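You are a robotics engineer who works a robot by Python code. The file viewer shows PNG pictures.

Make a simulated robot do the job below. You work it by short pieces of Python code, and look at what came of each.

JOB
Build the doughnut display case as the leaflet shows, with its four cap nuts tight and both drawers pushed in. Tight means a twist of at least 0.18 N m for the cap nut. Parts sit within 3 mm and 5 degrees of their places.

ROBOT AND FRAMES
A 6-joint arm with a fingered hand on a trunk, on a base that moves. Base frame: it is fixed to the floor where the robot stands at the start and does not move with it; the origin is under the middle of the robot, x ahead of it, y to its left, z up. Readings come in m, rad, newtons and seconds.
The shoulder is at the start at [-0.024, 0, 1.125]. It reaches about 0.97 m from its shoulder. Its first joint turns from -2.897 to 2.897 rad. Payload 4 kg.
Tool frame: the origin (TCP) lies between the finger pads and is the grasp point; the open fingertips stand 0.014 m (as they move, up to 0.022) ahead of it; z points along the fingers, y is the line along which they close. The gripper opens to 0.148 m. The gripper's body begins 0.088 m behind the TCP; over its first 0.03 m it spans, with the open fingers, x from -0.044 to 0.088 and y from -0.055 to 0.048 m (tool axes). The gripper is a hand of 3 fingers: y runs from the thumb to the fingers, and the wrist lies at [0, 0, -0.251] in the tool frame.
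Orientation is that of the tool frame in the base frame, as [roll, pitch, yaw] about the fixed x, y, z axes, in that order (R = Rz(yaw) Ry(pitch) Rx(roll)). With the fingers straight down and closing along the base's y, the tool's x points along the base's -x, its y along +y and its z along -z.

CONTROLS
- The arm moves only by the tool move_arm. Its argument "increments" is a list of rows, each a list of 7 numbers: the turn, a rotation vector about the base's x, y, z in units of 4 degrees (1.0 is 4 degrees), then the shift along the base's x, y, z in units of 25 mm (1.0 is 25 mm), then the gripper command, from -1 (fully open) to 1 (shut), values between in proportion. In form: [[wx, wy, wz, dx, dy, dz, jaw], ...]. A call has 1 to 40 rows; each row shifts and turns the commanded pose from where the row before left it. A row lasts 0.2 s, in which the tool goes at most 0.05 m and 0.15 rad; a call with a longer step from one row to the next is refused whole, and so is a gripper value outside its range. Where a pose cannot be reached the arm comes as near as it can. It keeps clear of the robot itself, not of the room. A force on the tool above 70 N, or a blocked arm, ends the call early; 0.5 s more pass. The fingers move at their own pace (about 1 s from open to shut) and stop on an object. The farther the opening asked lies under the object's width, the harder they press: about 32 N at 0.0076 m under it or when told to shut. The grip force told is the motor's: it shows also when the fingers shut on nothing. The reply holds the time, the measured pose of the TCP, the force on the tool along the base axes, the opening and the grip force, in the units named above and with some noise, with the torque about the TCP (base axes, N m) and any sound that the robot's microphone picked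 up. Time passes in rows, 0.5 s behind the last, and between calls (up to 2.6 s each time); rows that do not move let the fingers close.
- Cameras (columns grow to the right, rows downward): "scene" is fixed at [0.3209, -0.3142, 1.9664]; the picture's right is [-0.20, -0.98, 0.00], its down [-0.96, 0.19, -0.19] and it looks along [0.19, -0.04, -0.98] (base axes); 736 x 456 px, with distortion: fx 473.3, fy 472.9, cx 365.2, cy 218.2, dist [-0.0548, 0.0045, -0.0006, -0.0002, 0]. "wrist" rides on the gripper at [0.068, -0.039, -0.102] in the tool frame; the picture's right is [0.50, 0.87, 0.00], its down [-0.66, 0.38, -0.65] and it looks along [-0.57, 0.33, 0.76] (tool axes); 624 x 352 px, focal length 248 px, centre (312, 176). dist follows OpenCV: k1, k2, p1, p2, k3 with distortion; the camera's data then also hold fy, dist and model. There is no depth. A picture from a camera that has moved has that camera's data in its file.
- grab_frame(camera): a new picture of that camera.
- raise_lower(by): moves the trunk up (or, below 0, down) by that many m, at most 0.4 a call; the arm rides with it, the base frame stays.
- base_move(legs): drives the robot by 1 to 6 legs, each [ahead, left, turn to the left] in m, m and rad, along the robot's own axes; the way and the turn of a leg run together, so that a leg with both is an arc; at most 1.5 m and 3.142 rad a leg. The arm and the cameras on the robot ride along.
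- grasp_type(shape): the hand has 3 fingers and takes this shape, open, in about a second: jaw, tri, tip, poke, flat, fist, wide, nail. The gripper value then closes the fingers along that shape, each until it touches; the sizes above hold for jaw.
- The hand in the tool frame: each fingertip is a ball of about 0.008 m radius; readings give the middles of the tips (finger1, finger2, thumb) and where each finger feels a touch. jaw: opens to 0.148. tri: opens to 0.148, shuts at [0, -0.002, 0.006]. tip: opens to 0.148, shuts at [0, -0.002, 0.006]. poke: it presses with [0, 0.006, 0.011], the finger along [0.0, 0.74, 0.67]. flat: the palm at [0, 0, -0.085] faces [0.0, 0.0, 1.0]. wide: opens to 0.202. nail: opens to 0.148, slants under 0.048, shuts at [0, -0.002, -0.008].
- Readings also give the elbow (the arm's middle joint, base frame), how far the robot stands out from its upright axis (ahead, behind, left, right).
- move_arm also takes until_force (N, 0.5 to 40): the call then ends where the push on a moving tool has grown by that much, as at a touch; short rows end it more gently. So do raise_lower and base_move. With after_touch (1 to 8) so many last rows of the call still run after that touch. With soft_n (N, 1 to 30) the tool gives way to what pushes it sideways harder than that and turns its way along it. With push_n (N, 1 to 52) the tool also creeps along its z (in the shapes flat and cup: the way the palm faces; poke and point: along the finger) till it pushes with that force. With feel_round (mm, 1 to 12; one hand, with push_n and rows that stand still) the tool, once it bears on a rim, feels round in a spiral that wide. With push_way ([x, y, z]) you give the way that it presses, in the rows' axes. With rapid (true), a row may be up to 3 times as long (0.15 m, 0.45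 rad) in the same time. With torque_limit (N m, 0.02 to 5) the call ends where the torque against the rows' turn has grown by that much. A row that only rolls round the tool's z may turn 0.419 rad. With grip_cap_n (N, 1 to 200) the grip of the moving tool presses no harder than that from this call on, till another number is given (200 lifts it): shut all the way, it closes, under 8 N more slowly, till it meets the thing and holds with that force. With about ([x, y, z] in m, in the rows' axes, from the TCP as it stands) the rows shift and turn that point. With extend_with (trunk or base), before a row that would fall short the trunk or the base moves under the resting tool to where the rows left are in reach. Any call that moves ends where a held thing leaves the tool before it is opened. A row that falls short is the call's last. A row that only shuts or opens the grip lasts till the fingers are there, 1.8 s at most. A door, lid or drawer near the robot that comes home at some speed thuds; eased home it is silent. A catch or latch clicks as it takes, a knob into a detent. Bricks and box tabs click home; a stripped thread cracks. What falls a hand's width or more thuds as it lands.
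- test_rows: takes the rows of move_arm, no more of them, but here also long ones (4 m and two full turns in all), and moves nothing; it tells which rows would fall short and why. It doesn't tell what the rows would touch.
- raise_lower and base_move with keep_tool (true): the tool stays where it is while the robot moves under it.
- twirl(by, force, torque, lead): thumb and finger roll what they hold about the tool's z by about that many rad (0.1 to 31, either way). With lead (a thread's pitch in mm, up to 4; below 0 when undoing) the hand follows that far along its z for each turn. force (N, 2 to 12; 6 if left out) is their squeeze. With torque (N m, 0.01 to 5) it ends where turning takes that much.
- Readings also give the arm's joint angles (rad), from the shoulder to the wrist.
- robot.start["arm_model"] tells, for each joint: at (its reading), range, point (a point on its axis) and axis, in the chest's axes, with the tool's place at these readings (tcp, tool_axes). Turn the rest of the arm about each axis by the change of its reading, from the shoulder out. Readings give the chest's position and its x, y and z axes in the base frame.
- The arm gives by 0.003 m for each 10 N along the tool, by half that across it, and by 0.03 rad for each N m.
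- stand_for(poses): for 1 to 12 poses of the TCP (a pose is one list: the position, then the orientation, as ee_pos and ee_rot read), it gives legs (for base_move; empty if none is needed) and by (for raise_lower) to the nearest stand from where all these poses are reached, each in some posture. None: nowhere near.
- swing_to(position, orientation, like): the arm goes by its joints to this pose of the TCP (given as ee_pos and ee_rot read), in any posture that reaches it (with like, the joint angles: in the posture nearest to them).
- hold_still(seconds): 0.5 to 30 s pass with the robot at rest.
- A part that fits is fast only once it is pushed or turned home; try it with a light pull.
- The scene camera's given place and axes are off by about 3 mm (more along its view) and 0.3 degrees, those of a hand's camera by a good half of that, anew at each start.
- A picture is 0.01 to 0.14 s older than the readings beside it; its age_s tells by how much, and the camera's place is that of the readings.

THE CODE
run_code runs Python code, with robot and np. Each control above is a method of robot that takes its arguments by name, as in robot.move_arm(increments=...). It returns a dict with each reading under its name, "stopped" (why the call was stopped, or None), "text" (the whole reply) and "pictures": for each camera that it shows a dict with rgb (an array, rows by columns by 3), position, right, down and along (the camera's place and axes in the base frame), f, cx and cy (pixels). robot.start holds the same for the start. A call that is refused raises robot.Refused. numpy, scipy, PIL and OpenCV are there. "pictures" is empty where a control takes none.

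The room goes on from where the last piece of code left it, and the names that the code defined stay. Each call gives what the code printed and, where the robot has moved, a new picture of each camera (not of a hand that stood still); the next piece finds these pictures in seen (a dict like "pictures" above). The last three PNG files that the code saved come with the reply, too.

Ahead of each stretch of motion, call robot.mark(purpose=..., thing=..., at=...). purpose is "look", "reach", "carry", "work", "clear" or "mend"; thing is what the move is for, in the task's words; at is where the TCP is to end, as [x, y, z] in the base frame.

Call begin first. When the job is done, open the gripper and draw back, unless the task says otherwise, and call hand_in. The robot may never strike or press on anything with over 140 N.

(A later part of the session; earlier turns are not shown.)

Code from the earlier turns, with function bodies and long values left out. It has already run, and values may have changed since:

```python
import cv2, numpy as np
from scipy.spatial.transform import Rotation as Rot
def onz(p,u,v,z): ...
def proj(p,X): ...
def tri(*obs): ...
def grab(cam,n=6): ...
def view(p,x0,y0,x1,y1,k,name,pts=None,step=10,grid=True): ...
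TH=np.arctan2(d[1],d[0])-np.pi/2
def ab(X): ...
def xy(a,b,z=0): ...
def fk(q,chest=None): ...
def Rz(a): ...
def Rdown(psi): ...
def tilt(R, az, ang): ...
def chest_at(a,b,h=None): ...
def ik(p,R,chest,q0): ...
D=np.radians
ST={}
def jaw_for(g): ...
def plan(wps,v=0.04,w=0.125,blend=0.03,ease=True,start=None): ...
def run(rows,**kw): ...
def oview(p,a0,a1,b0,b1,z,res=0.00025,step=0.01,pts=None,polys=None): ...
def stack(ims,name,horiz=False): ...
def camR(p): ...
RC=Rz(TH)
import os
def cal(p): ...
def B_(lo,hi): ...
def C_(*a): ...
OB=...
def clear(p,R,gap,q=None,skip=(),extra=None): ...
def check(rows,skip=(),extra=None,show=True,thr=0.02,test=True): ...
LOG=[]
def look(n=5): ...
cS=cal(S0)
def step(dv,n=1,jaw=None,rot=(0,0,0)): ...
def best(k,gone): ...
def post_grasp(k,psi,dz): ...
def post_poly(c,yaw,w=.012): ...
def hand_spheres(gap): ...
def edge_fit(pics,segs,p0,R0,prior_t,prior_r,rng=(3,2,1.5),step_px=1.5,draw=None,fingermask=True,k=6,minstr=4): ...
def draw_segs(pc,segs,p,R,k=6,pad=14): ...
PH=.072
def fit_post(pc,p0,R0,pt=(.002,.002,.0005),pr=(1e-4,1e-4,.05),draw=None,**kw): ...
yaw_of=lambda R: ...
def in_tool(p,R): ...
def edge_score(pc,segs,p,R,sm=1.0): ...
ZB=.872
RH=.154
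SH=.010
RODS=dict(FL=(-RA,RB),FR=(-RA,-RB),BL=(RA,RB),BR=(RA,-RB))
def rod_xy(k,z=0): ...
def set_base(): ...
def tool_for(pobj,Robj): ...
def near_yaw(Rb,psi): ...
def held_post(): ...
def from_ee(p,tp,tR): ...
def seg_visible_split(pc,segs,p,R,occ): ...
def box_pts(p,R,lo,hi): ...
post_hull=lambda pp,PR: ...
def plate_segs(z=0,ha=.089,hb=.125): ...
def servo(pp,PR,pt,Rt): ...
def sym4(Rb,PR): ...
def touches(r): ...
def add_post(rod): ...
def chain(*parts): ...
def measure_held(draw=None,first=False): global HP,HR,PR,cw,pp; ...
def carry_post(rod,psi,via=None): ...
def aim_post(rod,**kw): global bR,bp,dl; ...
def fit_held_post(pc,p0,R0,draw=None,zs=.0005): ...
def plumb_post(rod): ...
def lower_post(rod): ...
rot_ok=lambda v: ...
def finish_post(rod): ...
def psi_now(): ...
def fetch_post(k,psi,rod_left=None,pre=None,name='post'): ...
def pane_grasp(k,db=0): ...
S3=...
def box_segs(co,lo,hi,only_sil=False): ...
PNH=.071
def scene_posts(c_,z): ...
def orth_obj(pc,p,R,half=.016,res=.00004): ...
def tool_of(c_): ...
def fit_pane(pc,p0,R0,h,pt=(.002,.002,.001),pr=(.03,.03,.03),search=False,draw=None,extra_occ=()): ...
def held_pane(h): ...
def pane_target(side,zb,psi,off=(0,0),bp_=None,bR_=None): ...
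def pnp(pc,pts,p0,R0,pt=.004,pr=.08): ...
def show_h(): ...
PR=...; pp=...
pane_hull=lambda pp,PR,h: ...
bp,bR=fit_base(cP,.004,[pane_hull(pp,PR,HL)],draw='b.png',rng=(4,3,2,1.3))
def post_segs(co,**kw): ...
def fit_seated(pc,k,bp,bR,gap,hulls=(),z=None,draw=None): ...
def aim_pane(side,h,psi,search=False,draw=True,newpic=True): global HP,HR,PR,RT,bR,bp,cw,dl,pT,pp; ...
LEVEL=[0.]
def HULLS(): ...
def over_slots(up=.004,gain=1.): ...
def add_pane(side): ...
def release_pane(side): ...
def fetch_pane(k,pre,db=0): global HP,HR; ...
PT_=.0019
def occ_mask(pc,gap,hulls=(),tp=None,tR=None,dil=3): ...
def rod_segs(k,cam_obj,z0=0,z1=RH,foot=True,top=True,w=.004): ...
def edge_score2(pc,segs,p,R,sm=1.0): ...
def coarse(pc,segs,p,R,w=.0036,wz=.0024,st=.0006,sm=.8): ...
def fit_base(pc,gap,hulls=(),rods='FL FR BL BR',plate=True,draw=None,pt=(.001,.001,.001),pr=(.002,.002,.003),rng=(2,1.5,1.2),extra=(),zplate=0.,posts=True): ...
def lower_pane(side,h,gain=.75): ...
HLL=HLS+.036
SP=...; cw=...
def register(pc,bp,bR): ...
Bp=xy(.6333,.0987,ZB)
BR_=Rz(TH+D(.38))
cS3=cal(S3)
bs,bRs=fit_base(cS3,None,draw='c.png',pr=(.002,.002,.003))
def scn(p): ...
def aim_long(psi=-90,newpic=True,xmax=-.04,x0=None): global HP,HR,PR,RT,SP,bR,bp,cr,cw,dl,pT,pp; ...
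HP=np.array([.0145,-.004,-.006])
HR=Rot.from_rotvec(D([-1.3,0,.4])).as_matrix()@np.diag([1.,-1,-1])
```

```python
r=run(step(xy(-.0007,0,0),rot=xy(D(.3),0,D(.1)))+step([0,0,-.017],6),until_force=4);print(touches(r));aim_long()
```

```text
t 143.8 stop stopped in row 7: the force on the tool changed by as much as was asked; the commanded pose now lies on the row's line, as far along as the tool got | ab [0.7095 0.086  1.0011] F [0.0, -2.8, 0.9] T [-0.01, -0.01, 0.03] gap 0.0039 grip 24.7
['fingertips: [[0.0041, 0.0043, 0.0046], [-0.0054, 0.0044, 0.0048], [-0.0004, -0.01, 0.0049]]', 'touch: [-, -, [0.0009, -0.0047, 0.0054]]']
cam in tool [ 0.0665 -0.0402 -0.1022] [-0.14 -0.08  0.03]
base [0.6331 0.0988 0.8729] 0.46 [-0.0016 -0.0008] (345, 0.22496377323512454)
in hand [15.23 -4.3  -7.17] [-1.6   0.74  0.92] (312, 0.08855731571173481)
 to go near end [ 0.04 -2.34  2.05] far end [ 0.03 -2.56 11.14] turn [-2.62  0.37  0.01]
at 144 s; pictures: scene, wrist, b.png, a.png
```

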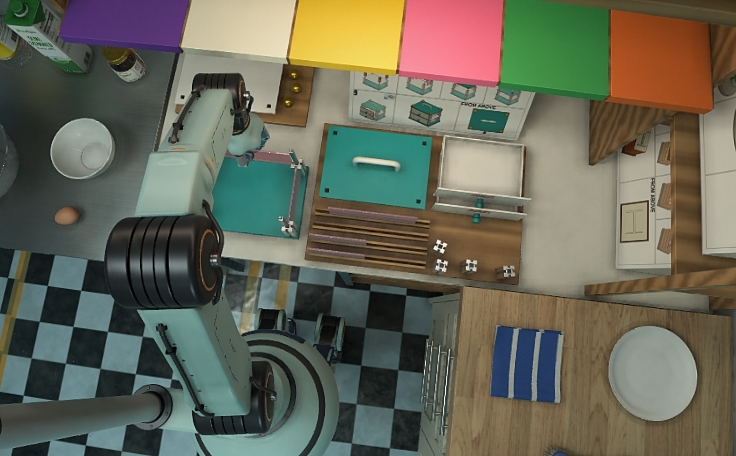

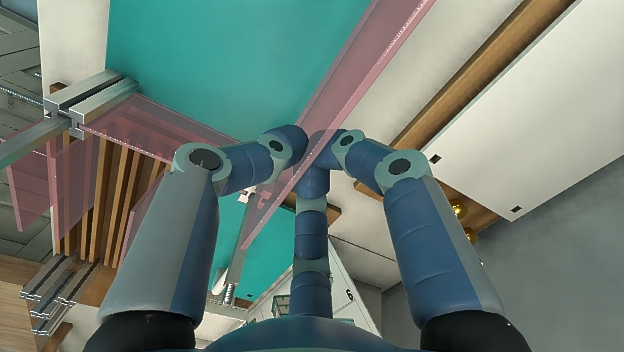

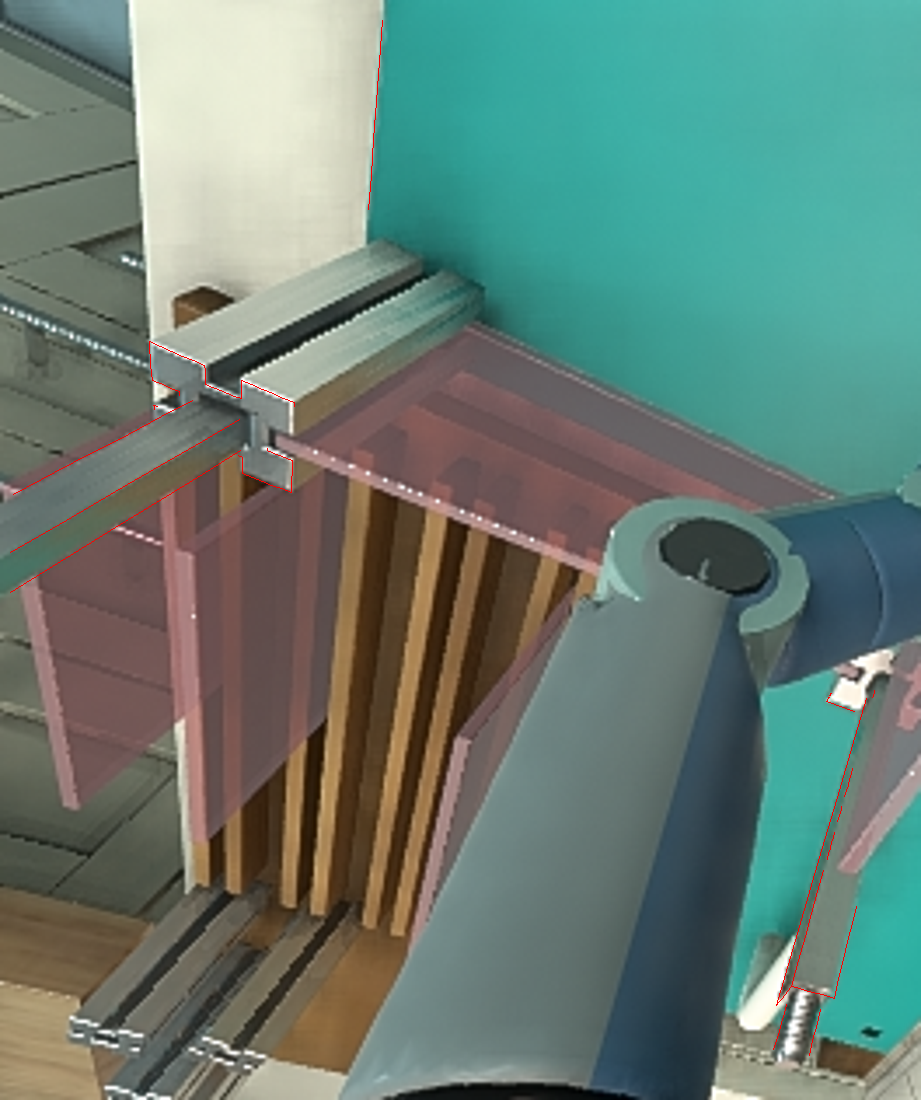

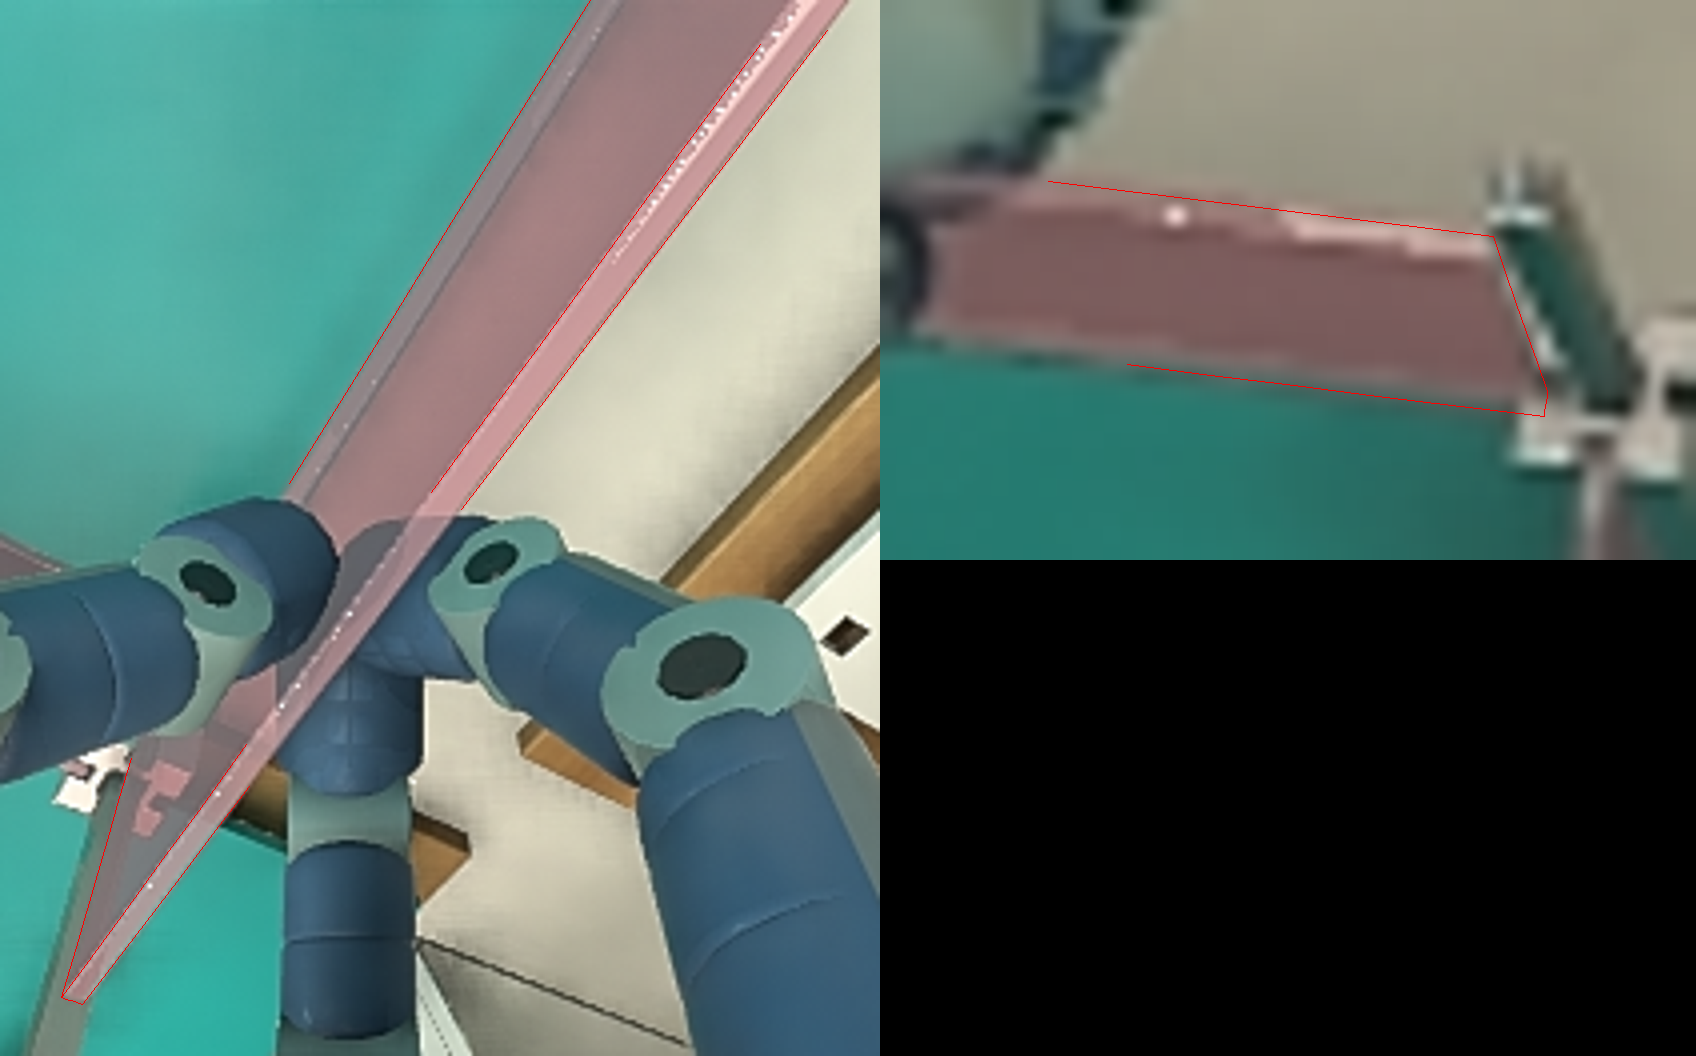

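```python
robot.mark(purpose='mend',thing='long pane',at=list(tool_for(*pane_target('B',0,-90))[0]))
cn=pp+PR@[HLL,0,-PNH];tp,tR=tool_of(cr);rv=xy(D(-1.6),0,0)
d=xy(0,-.0028,0)+np.cross(rv,tp-cn);print(d@RC)
r=run(step(d,2,rot=rv)+step([0,0,-.007],3),until_force=4);print(touches(r));aim_long()
```

```text
[ 0.     -0.0012  0.0033]
t 145.3 stop None | ab [0.7093 0.0843 0.9975] F [0.1, 0.2, -0.1] T [0.0, 0.01, 0.0] gap 0.0039 grip 25.1
['fingertips: [[0.0041, 0.0043, 0.0046], [-0.0054, 0.0044, 0.0048], [-0.0004, -0.01, 0.0049]]', 'touch: [-, -, [0.0008, -0.0052, 0.0048]]']
cam in tool [ 0.0671 -0.0402 -0.1017] [-0.18  0.02  0.03]
base [0.6331 0.098  0.873 ] 0.43 [-0.0023 -0.0001] (332, 0.2519685132469766)
in hand [15.47 -4.28 -6.92] [-1.3  -0.25  0.82] (313, 0.09912682827868421)
 to go near end [ 0.25  0.63 11.64] far end [-0.1   0.62 11.51] turn [ 0.03  0.35 -0.1 ]
at 145 s; pictures: scene, wrist, b.png, a.png
```

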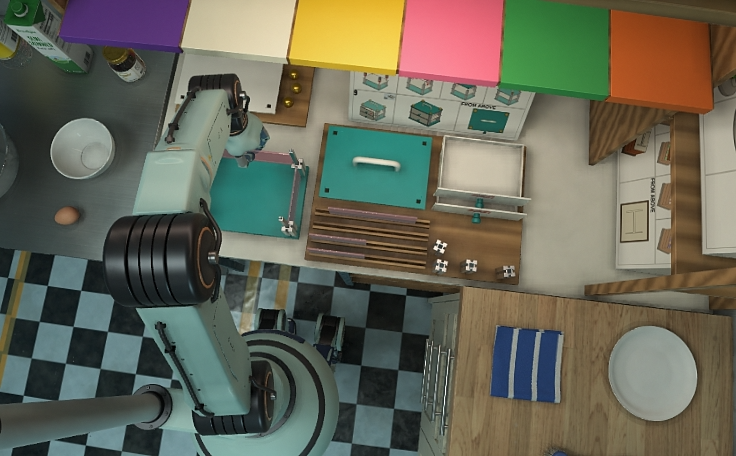

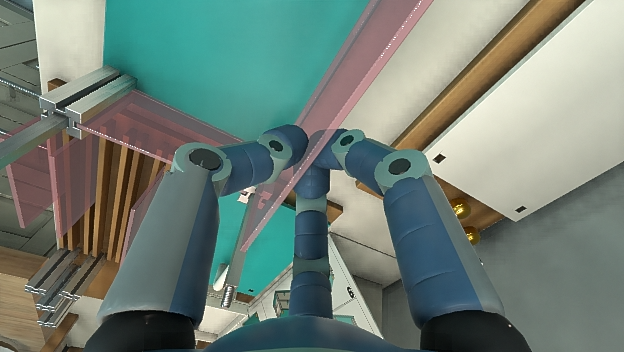

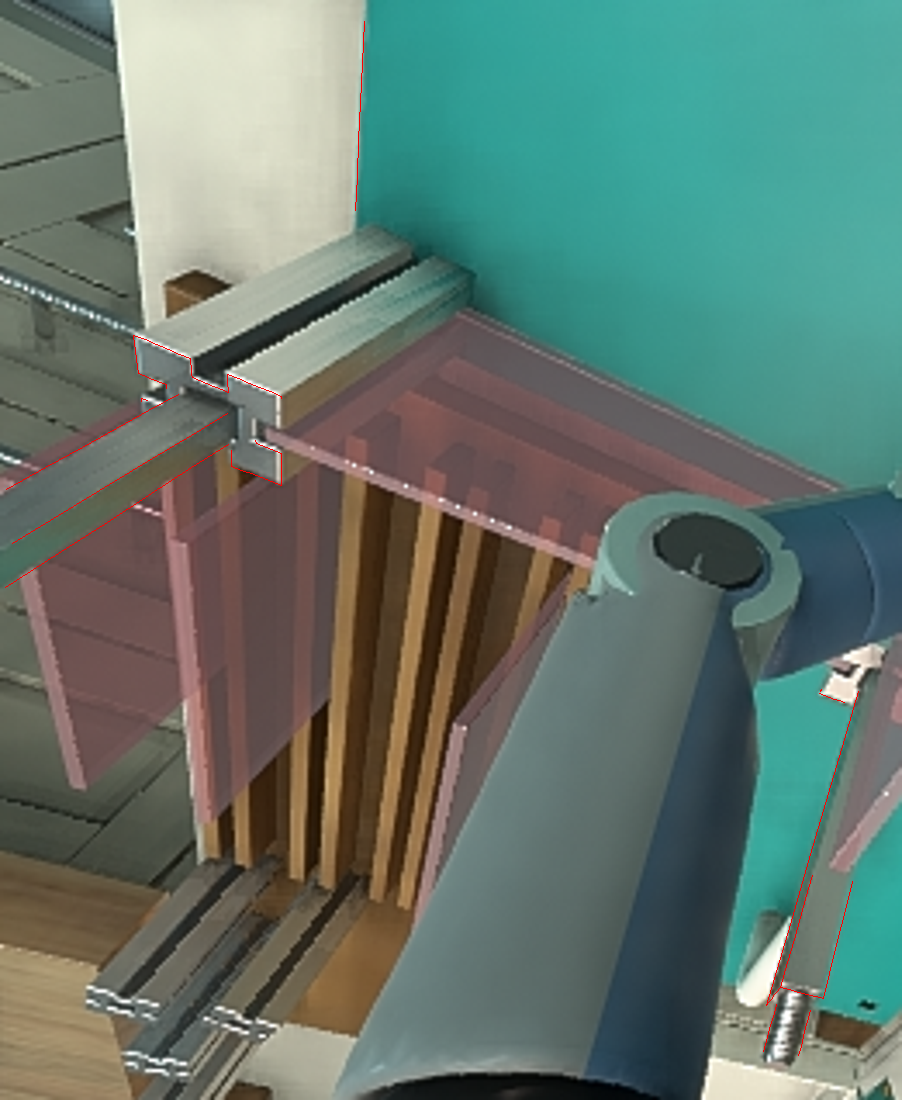

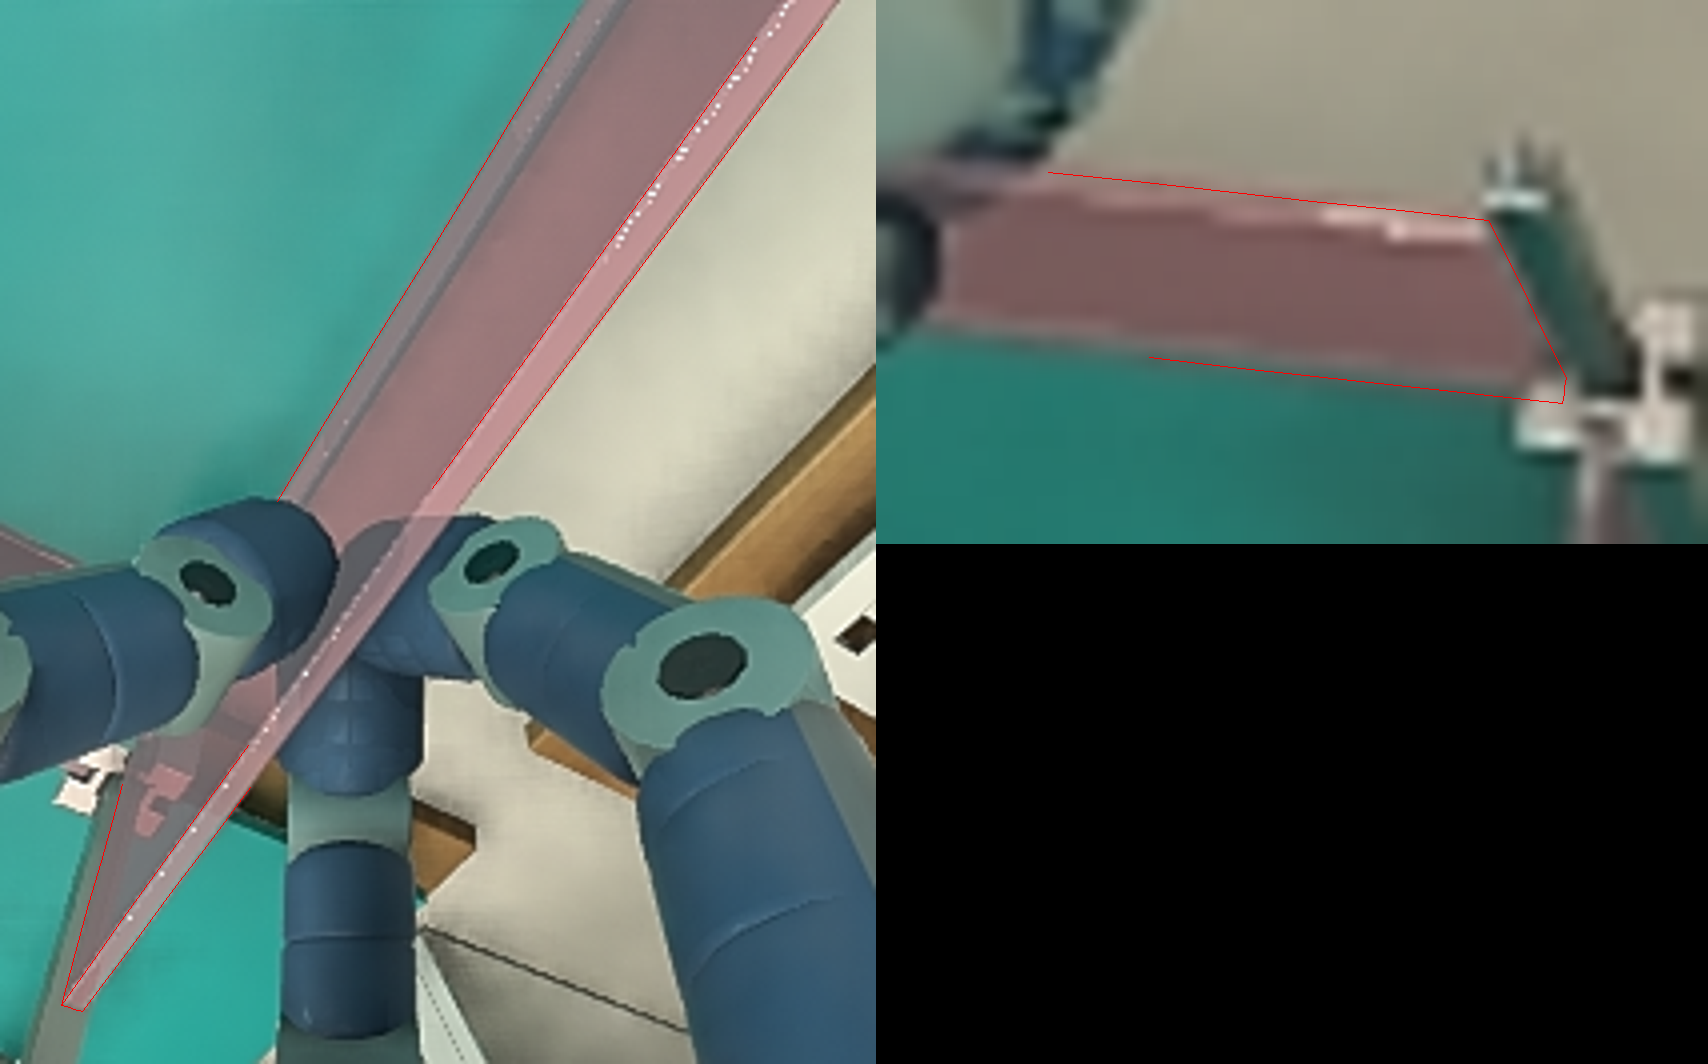

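```python
robot.mark(purpose='carry',thing='long pane',at=list(tool_for(*pane_target('B',0,-90))[0]))
r=run(step(xy(0,.0003,-.055),11)+step([0,0,-.012],5),until_force=5);print(touches(r));cw=cal(look());SP=grab('scene',8);view(SP,190,130,320,240,7,'c.png');view(cw,200,0,480,300,3,'a.png',step=20)
```

```text
t 148.9 stop stopped in row 15: the force on the tool changed by as much as was asked; the commanded pose now lies on the row's line, as far along as the tool got | ab [0.7091 0.0838 0.9374] F [-0.1, 0.2, 1.3] T [0.01, 0.0, 0.0] gap 0.0042 grip 24.9
['fingertips: [[0.0041, 0.0043, 0.0046], [-0.0054, 0.0044, 0.0048], [-0.0004, -0.01, 0.0049]]', 'touch: [-, -, [0.0005, -0.0048, 0.0056]]']
cam in tool [ 0.0687 -0.0399 -0.1012] [-0.22 -0.   -0.12]
at 149 s; pictures: scene, wrist, c.png, a.png
```

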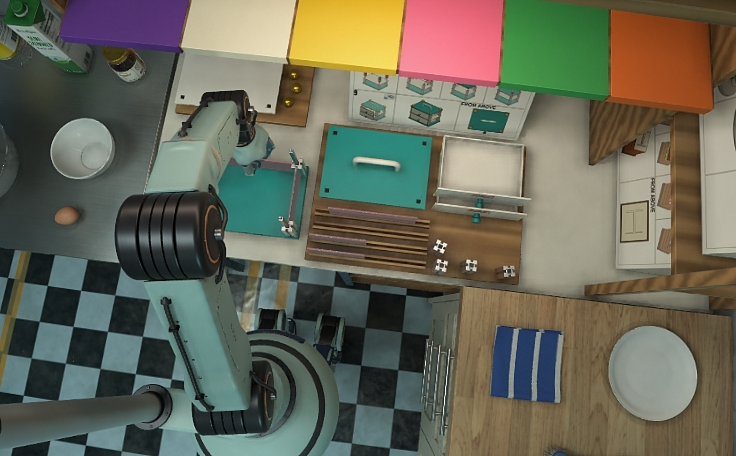

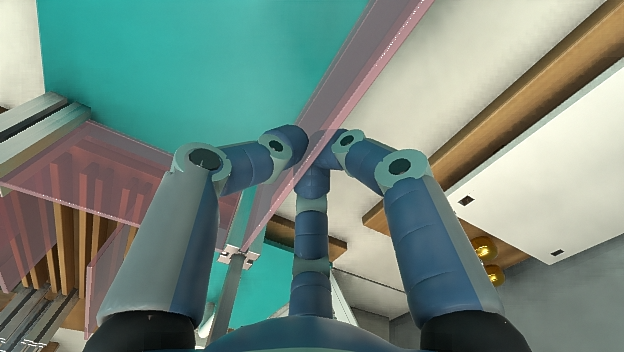

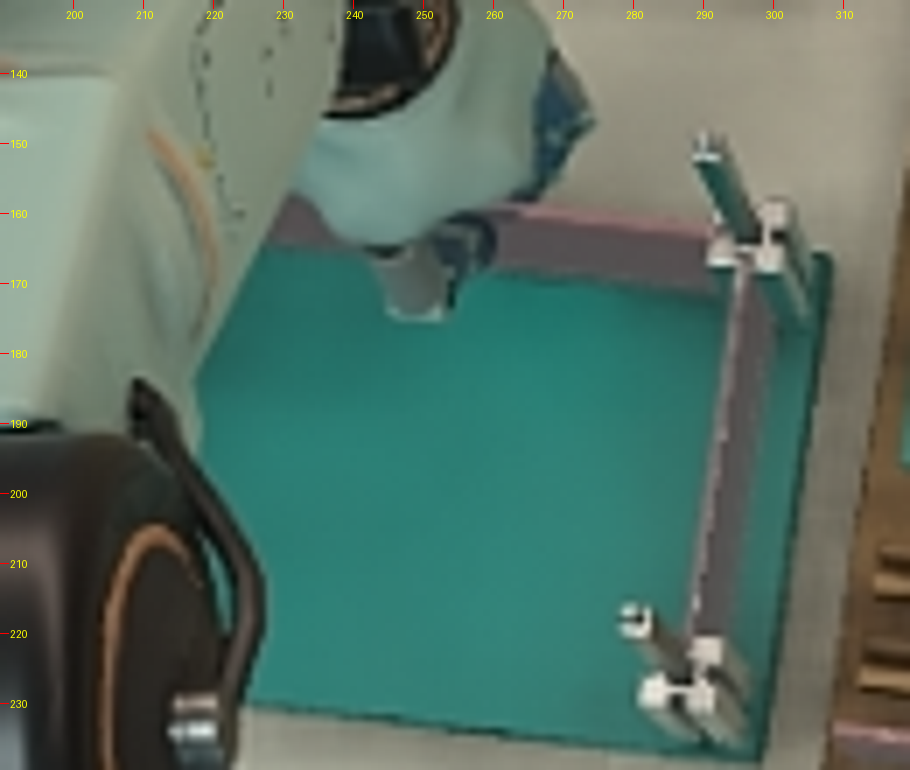

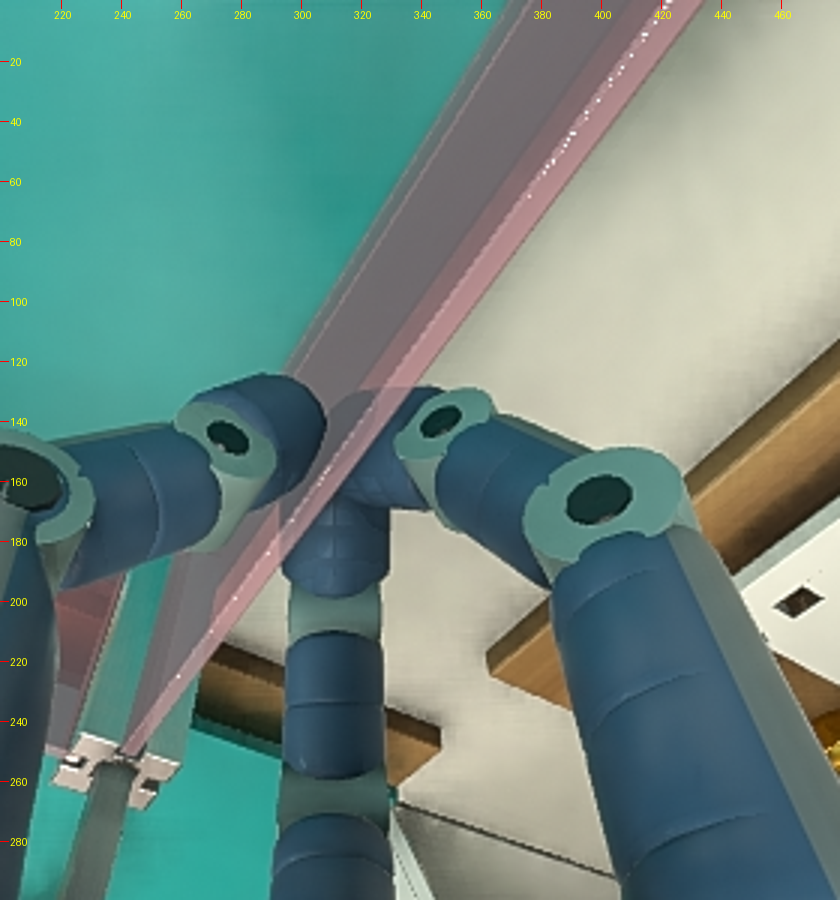

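```python
for i,w in enumerate(LOG): print(i,ab(w['tp']).round(3),round(np.degrees(np.arctan2(w['tR'][1,1],w['tR'][0,1])-TH)-90),end=' | ')
def bright(p,g=.55):
    q=dict(p);q['rgb']=(255*(p['rgbf']/255)**g).clip(0,255).astype(np.uint8);return q
sel=[i for i,w in enumerate(LOG) if w['tp'][2]<.96 and ab(w['tp'])[0]>.6 and ab(w['tp'])[1]>-.05]
print(sel)
stack([oview(bright(cal(LOG[i])),.81,.885,.0,.36,.866,.00025) for i in sel[:4]],'a.png')
stack([oview(bright(cal(LOG[i])),.81,.885,.0,.36,.866,.00025) for i in sel[4:]],'b.png')
```

```text
0 [0.655 0.106 1.076] -90 | 1 [0.738 0.103 0.89 ] -90 | 2 [ 0.597 -0.514  0.973] -63 | 3 [ 0.596 -0.515  0.939] -62 | 4 [ 0.582 -0.037  1.116] -91 | 5 [ 0.564 -0.009  1.114] -90 | 6 [ 0.565 -0.01   0.958] -90 | 7 [ 0.564 -0.01   0.95 ] -90 | 8 [ 0.609 -0.383  0.937] -76 | 9 [ 0.706 -0.006  1.111] -92 | 10 [ 0.704 -0.009  1.108] -89 | 11 [ 0.703 -0.009  0.952] -90 | 12 [ 0.579 -0.418  0.939] 0 | 13 [0.704 0.213 1.112] 0 | 14 [0.705 0.207 1.111] 0 | 15 [0.707 0.211 1.109] 0 | 16 [0.707 0.21  1.109] 0 | 17 [0.705 0.21  0.954] 0 | 18 [ 0.545 -0.458  0.939] -206 | 19 [0.559 0.205 1.112] -182 | 20 [0.559 0.205 1.112] -182 | 21 [0.562 0.205 1.106] -180 | 22 [0.563 0.206 0.954] -180 | 23 [ 0.523 -0.265  0.964] -91 | 24 [ 0.521 -0.261  0.934] -91 | 25 [ 0.634 -0.028  1.024] 1 | 26 [ 0.634 -0.007  1.011] 0 | 27 [ 0.635 -0.008  0.995] 0 | 28 [ 0.634 -0.008  0.936] 0 | 29 [0.632 0.188 1.02 ] 0 | 30 [0.635 0.211 1.011] 1 | 31 [0.633 0.209 1.004] 1 | 32 [0.634 0.21  0.936] 1 | 33 [0.686 0.084 1.02 ] -90 | 34 [0.71  0.085 1.015] -89 | 35 [0.71  0.086 1.001] -88 | 36 [0.709 0.084 0.998] -89 | 37 [0.709 0.084 0.937] -89 | [1, 11, 17, 28, 32, 37]
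at 149 s; pictures: a.png, b.png
```

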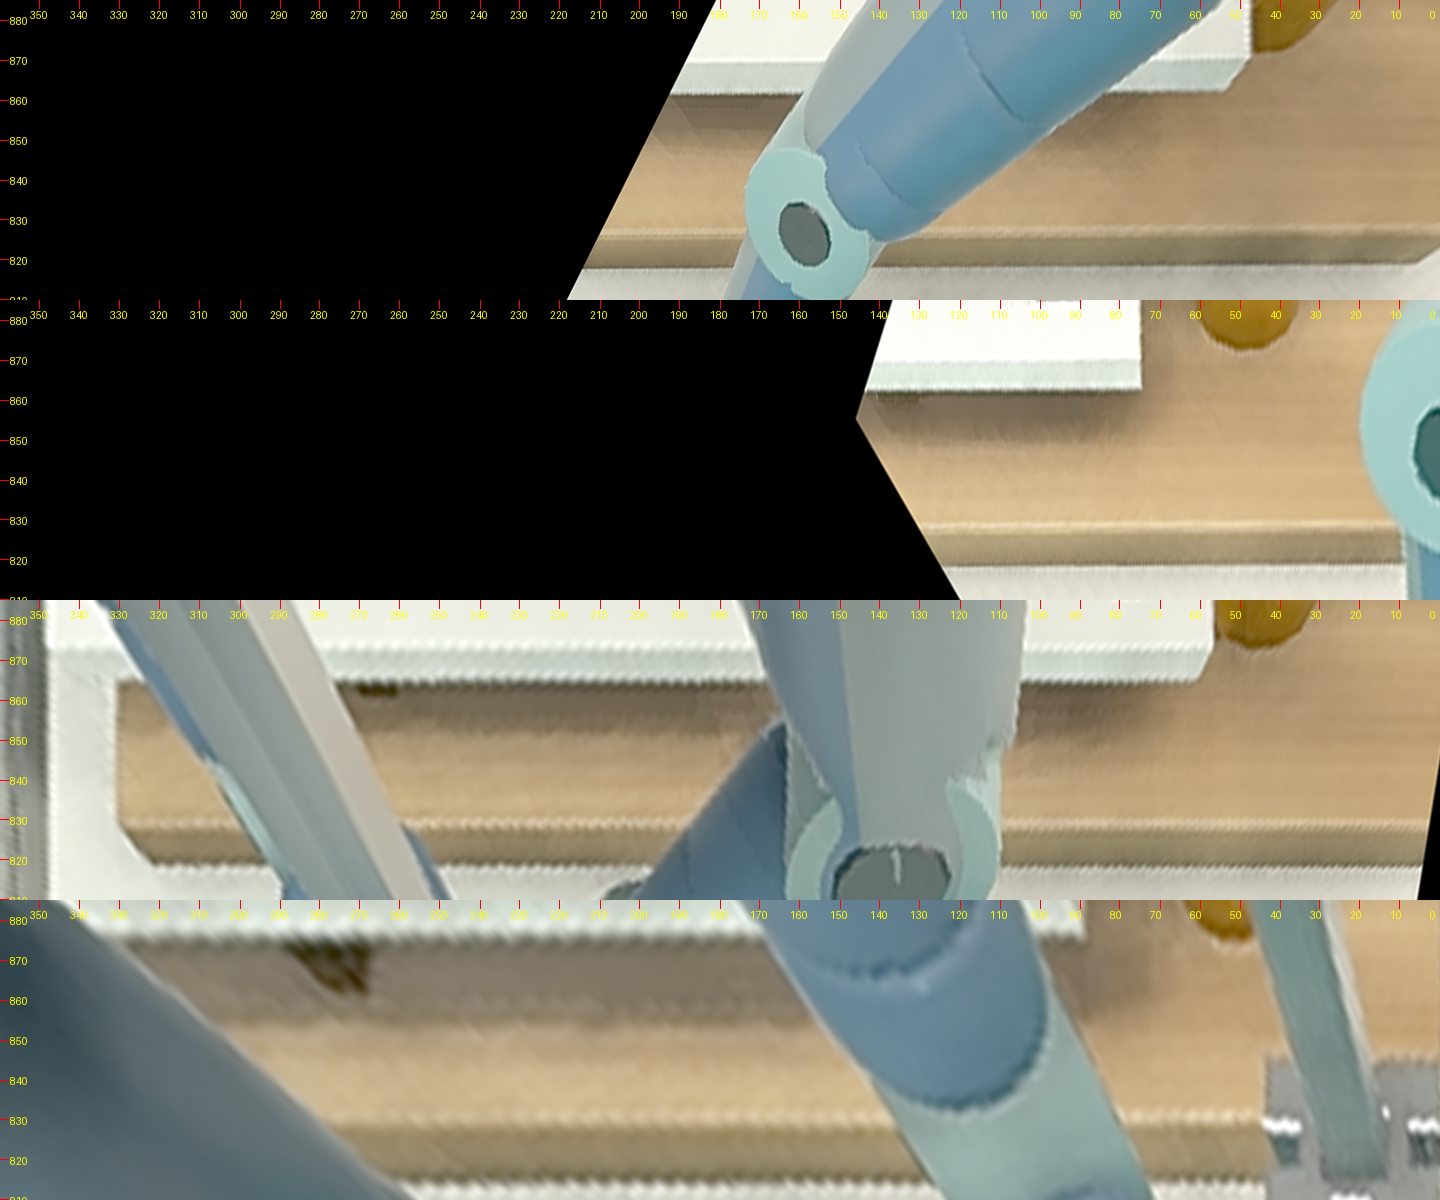

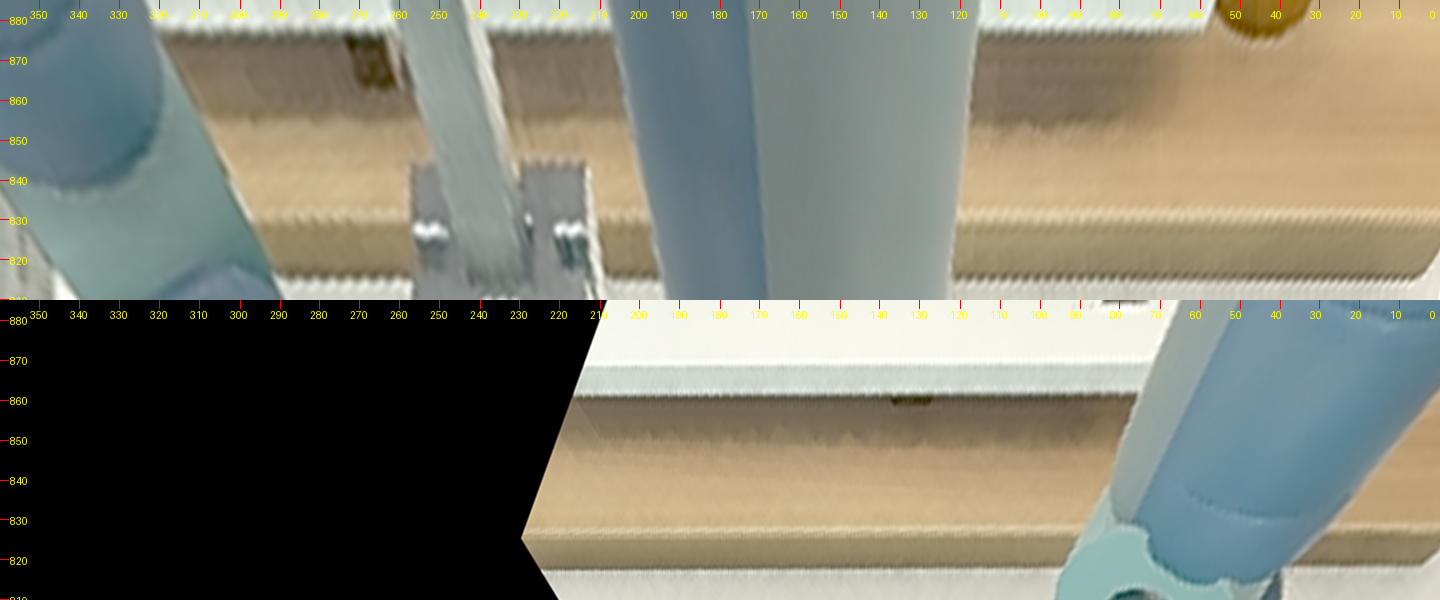

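```python
def plate_model(co,t=.005,holes=True,hw=.00475):
    S=box_segs(co,(-.089,-.125,-t),(.089,.125,0))
    if holes:
        z=0 if co[2]>0 else -t
        for k,(x,y) in RODS.items():
            P=[np.array([x+hw*i,y+hw*j,z]) for i,j in((1,1),(-1,1),(-1,-1),(1,-1))];S+=[(P[i],P[(i+1)%4]) for i in range(4)]
    return S
Sp=xy(.930,.198,.891);SR=Rz(TH)
gaps={1:.148,11:.024,17:.025,28:.004,32:.004,37:.004,30:.004,34:.004,10:.024,26:.004,13:.025}
case=lambda:[box_pts(rod_xy(k),BR_,(-.004,-.004,0),(.004,.004,RH+SH)) for k in RODS]
for t in(.004,.005,.006):
    pics=[cal(LOG[i]) for i in(11,17,37,34,10,30)]
    segs={j:seg_visible_split(pc,plate_model(SR.T@(pc['position']-Sp),t),Sp,SR,occ_mask(pc,.02,case())) for j,pc in enumerate(pics)}
    out=[]
    for j,pc in enumerate(pics):
        p1,R1=edge_fit([pc],segs[j],coarse(pc,segs[j],Sp,SR,w=.003,wz=.003,st=.001),SR,.002,.002,rng=(2,1.5,1.2),fingermask=False);out.append(ab(p1));print(t,ab(p1),round(yaw_of(R1),2),edge_fit.info)
    print('mean',np.mean(out,0))
print([ab(tri((cal(LOG[37]),*a_),(cal(LOG[11]),*b_))[0]) for a_,b_ in [((361.5,218),(443,173))]])
view(LOG[37],350,170,500,250,9,'a.png')
```

```text
0.004 [0.9268 0.1984 0.8935] 0.21 (209, 0.1688927020743481)
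0.004 [0.9276 0.1984 0.8937] 0.06 (228, 0.14218104039946103)
0.004 [0.927  0.1985 0.8927] 0.07 (143, 0.038656885298848545)
0.004 [0.928  0.1986 0.8946] -0.01 (179, 0.14887305787044783)
0.004 [0.9262 0.1963 0.8933] 0.14 (244, 0.08197929830037674)
0.004 [0.928  0.1965 0.8947] -0.01 (106, 0.14462932521656466)
mean [0.9273 0.1978 0.8937]
0.005 [0.9244 0.1982 0.8952] 0.25 (269, 0.24322909061841616)
0.005 [0.9265 0.1988 0.8943] 0.02 (266, 0.17706794758799407)
0.005 [0.9249 0.1991 0.894 ] 0.06 (201, 0.25458223495383353)
0.005 [0.9279 0.1985 0.8946] 0.09 (188, 0.09382400173651068)
0.005 [0.9272 0.1964 0.8925] 0.14 (261, 0.08289388536588976)
0.005 [0.9284 0.1966 0.8944] -0.01 (106, 0.11757238960542771)
mean [0.9265 0.1979 0.8942]
0.006 [0.93   0.1987 0.8913] 0.18 (272, 0.2769690439210815)
0.006 [0.9284 0.1981 0.8933] 0.06 (263, 0.15423567090152857)
0.006 [0.9291 0.198  0.8914] 0.07 (202, 0.15698717678644414)
0.006 [0.9294 0.1982 0.8932] 0.1 (188, 0.0898597566663087)
0.006 [0.9279 0.1964 0.8918] 0.14 (261, 0.08621550045937273)
0.006 [0.9297 0.197  0.8938] 0.0 (104, 0.10754950304378147)
mean [0.9291 0.1977 0.8925]
[array([0.8183, 0.0074, 0.8924])]
at 149 s; pictures: a.png
```

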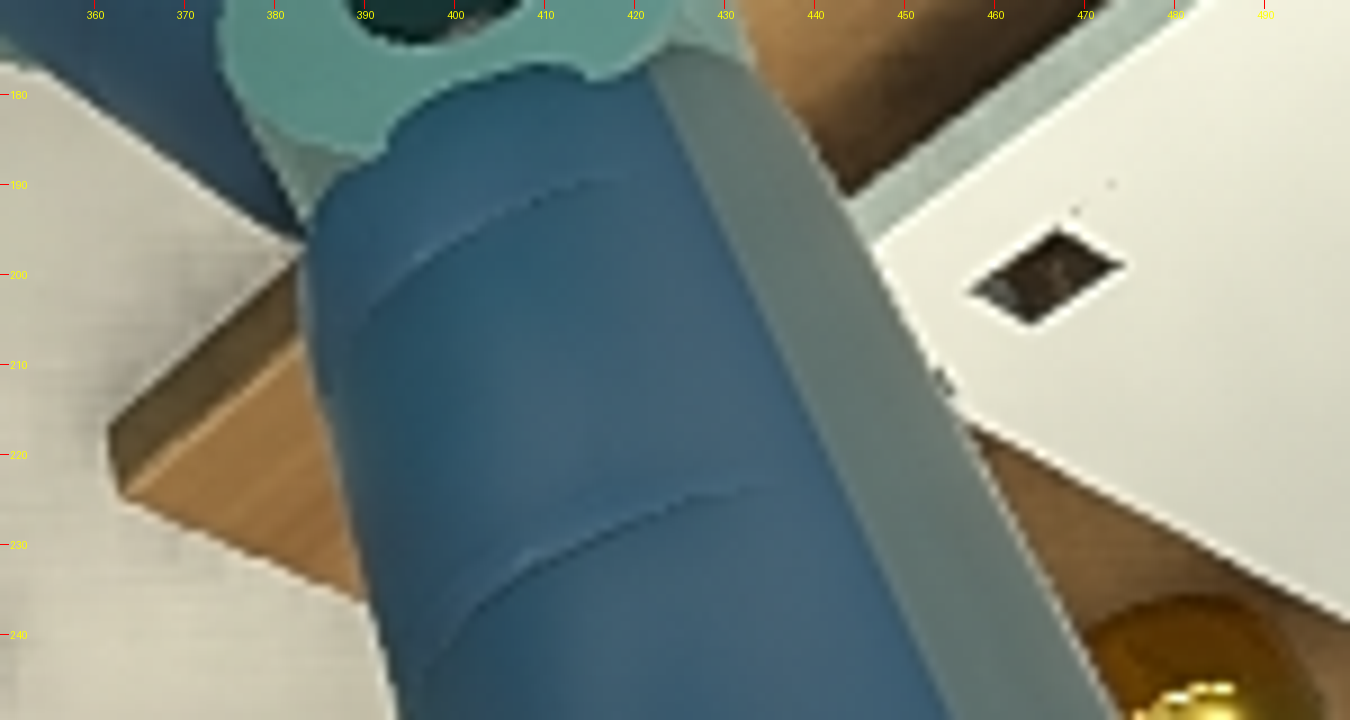

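```python
Sp=xy(.929,.198,.894);ZT=.868
def Rside(head,pitch,roll=0):
    """fingers point along counter azimuth head, pitched down by pitch; two fingers on top"""
    z=xy(np.cos(head)*np.cos(pitch),np.sin(head)*np.cos(pitch),-np.sin(pitch));x=xy(-np.sin(head),np.cos(head),0);return np.stack([x,np.cross(z,x),z],1)@Rz(roll)
def ik_best(p,R,ch,seeds=None):
    out=[]
    for q0 in (seeds or [[-.5,.8,0,1.8,0,-.8,0],[-.5,.8,0,1.8,-1,1,1],[-.5,.8,0,1.8,1,-1,-1],[-.5,.8,0,1.8,1.5,1.2,-1.5],[-.5,.8,0,1.8,2.5,1.2,-2.5],[-.5,.8,0,1.8,-2,1.2,2]]):
        q,e=ik(p,R,ch,np.array(q0,float))
        if e<1e-3 and not any(np.abs(q-o).max()<.05 for o in out): out.append(q)
    return [o.round(2) for o in out]
print('now',ST['q'],ab(ST['ch'][0]))
H_=D(-25);hd=xy(np.cos(H_),np.sin(H_),0)
for st in[(.253,0),(.18,0),(.12,0),(.18,-.03)]:
    ch=chest_at(*st);print(st)
    print('  pick',ik_best(Sp-hd*.04+[0,0,.004],Rside(H_,D(35)),ch))
    for pit in(-10,-20,-28):
        for z in(1.06,.947): print('  place',pit,z,ik_best(np.r_[Bp[:2],z]-hd*.045,Rside(H_,D(pit)),ch))
```

```text
now [-0.155  0.435  0.     1.848 -0.017  0.744  0.157] [0.1992 0.0007 1.1294]
(0.253, 0)
  pick [array([-0.56,  0.87,  0.  ,  1.54,  1.48, -0.81, -0.79]), array([-0.56,  0.87,  0.  ,  1.54, -1.66,  0.81,  2.35])]
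  place -10 1.06 [array([-0.97,  0.71,  0.  ,  2.55,  1.46, -1.88,  0.19])]
  place -10 0.947 [array([-0.93,  1.09,  0.  ,  2.37,  1.48, -1.91,  0.39])]
  place -20 1.06 []
  place -20 0.947 []
  place -28 1.06 []
  place -28 0.947 []
(0.18, 0)
  pick [array([-0.5 ,  1.  ,  0.  ,  1.23,  1.62, -0.77, -1.05]), array([-0.5 ,  1.  ,  0.  ,  1.23, -1.52,  0.77,  2.1 ])]
  place -10 1.06 [array([-0.78,  0.69,  0.  ,  2.42,  1.22, -1.86,  0.03])]
  place -10 0.947 [array([-0.75,  1.04,  0.  ,  2.26,  1.25, -1.92,  0.22])]
  place -20 1.06 []
  place -20 0.947 []
  place -28 1.06 []
  place -28 0.947 []
(0.12, 0)
  pick [array([-0.46,  1.16,  0.  ,  0.87,  1.82, -0.76, -1.34]), array([-0.46,  1.16,  0.  ,  0.87, -1.33,  0.76,  1.8 ])]
  place -10 1.06 [array([-0.67,  0.69,  0.  ,  2.29,  1.08, -1.79, -0.08])]
  place -10 0.947 [array([-0.64,  1.02,  0.  ,  2.14,  1.1 , -1.87,  0.07])]
  place -20 1.06 [array([-0.63,  0.82,  0.  ,  2.23,  1.05, -1.99, -0.03])]
  place -20 0.947 []
  place -28 1.06 []
  place -28 0.947 []
(0.18, -0.03)
  pick [array([-0.54,  1.04,  0.  ,  1.14,  1.69, -0.8 , -1.11]), array([-0.54,  1.04,  0.  ,  1.14, -1.45,  0.8 ,  2.03])]
  place -10 1.06 [array([-0.85,  0.7 ,  0.  ,  2.36,  1.27, -1.84, -0.02])]
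  place -10 0.947 [array([-0.81,  1.04,  0.  ,  2.2 ,  1.29, -1.89,  0.16])]
  place -20 1.06 []
  place -20 0.947 []
  place -28 1.06 []
  place -28 0.947 []
at 149 s; pictures: none, as the robot has not moved
```

```python
OB['shelf']=B_((.840,.073,.888),(1.018,.323,.894));OB['tray2']=B_((.824,.0,.86),(1.05,.33,.868))
OB['railL']=B_((.859,.261,.868),(1.,.271,.888));OB['railR']=B_((.859,.127,.868),(1.,.137,.888))
print('bottle',ab(onz(cS,128,70,.87)),ab(onz(cS,112,52,1.0)),'bowl',ab(onz(cS,83,148,.93)),ab(onz(cS,115,148,.93)))
OB['bottle']=C_(.90,.45,.04,.85,1.02)
H_=D(-23);hd=xy(np.cos(H_),np.sin(H_),0);AL=D(33);Rs=Rside(H_,AL);GS=.0425;THB=np.array([.0004,-.0292,.0061])
edge=Sp-hd*.089/np.cos(H_);edge[2]=.877
def thumb_at(u): return edge+hd*u-Rs@THB
release_pane('B');p0=ST['p']
rows=plan([(p0+[0,0,.06],None),(xy(.69,.11,1.085),tilt(Rdown(D(-95)),0,D(6)),jaw_for(.03)),(xy(.76,.25,1.085),Rside(D(-20),D(62)),jaw_for(GS)),(thumb_at(-.022)+[0,0,.06],Rside(H_,D(38))),(thumb_at(-.022),Rs)],v=.03,blend=.04)
check(rows,thr=.03)
for u in(-.022,0,.025,.048): print(u,{k:(round(v[0]*1000),v[1]) for k,v in clear(thumb_at(u),Rs,GS).items() if v[0]<.03})
```

```text
bottle [0.9232 0.4719 0.87  ] [0.9018 0.4402 1.    ] bowl [0.6881 0.4978 0.93  ] [0.6967 0.421  0.93  ]
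t 150.0 stop None | ab [0.7091 0.0838 0.9371] F [0.1, -0.3, 0.2] T [-0.01, 0.0, -0.03] gap 0.0258 grip 0.2
rows 19 ik 0.0 q [-0.64  0.8   0.    1.73 -1.74  0.9   2.52] step 0.21 | every row is in reach | near: {'awning': (9, 'wrist', 2), 'counter': (7, 'th', 18), 'shelf': (11, 'f1', 18), 'rodBL': (22, 'body', 15), 'setBL': (18, 'body', 18), 'tray2': (2, 'th', 18), 'railL': (19, 'f1', 18), 'setB0': (3, 'f1', 0)}
-0.022 {'counter': (7, 'th'), 'shelf': (11, 'f1'), 'rodBL': (23, 'body'), 'setBL': (18, 'body'), 'tray2': (2, 'th'), 'railL': (19, 'f1')}
0 {'counter': (7, 'th'), 'shelf': (2, 'th'), 'rodBL': (24, 'body'), 'setBL': (21, 'body'), 'tray2': (0, 'th'), 'railL': (20, 'f1')}
0.025 {'counter': (7, 'th'), 'shelf': (-1, 'th'), 'setBL': (28, 'body'), 'tray2': (-1, 'th'), 'railL': (21, 'th')}
0.048 {'counter': (7, 'th'), 'shelf': (-1, 'th'), 'tray2': (-1, 'th'), 'railL': (21, 'th')}
at 150 s; pictures: scene, wrist
```

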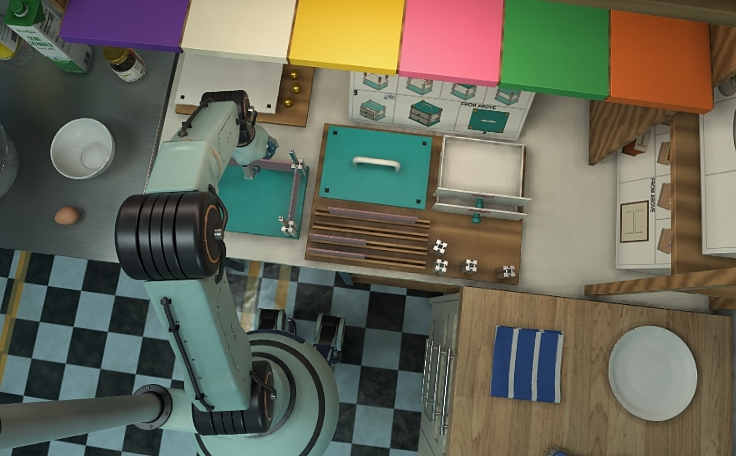

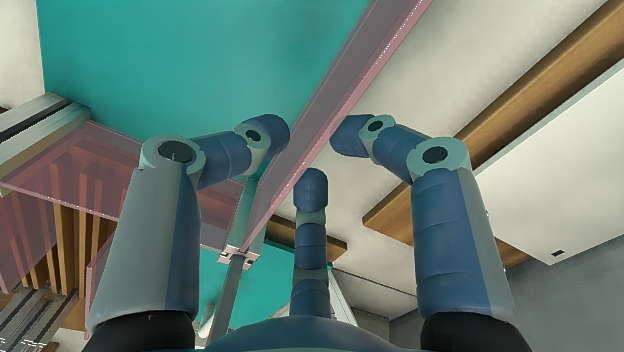

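```python
def check_swing(q0,q1,gap,extra=None,n=24,thr=.04):
    mins={}
    for u in np.linspace(0,1,n):
        q=q0+(q1-q0)*u;p,R,_=fk(q,ST['ch'])
        for k,(d,nm) in clear(p,R,gap,q,(),extra).items():
            if k not in mins or d<mins[k][0]: mins[k]=(d,nm,round(u,2))
    print('swing near',{k:(round(v[0]*1000),v[1],v[2]) for k,v in mins.items() if v[0]<thr},'mid',ab(fk((q0+q1)/2,ST['ch'])[0]));return min(v[0] for v in mins.values())
p0=ST['p'];pA=xy(.675,.115,1.075)
rows=plan([(p0+[0,0,.05],None),(pA,tilt(Rdown(D(-90)),0,D(8)),jaw_for(GS))],v=.03,blend=.03);check(rows);qA=check.q
pB=thumb_at(-.022)+[0,0,.10];qB,e=ik(pB,Rs,ST['ch'],np.array([-.6,.7,0,1.7,1.4,-.85,-.7]));print(qA,qB,e)
check_swing(qA,qB,GS)
```

```text
rows 7 ik 0.0 q [-0.27  0.09  0.    1.94 -0.1   0.85  0.34] step 0.07 | every row is in reach | near: {'awning': (17, 'wrist', 2), 'setB0': (3, 'f1', 0)}
[-0.2744  0.0886  0.      1.9407 -0.0996  0.8525  0.3449] [-0.6597  0.5989  0.      1.7579  1.56   -0.8918 -0.8454] 4.76265943009124e-14
swing near {'rodBL': (6, 'th', np.float64(0.17))} mid [0.8232 0.309  1.0719]
at 150 s; pictures: scene, wrist
```

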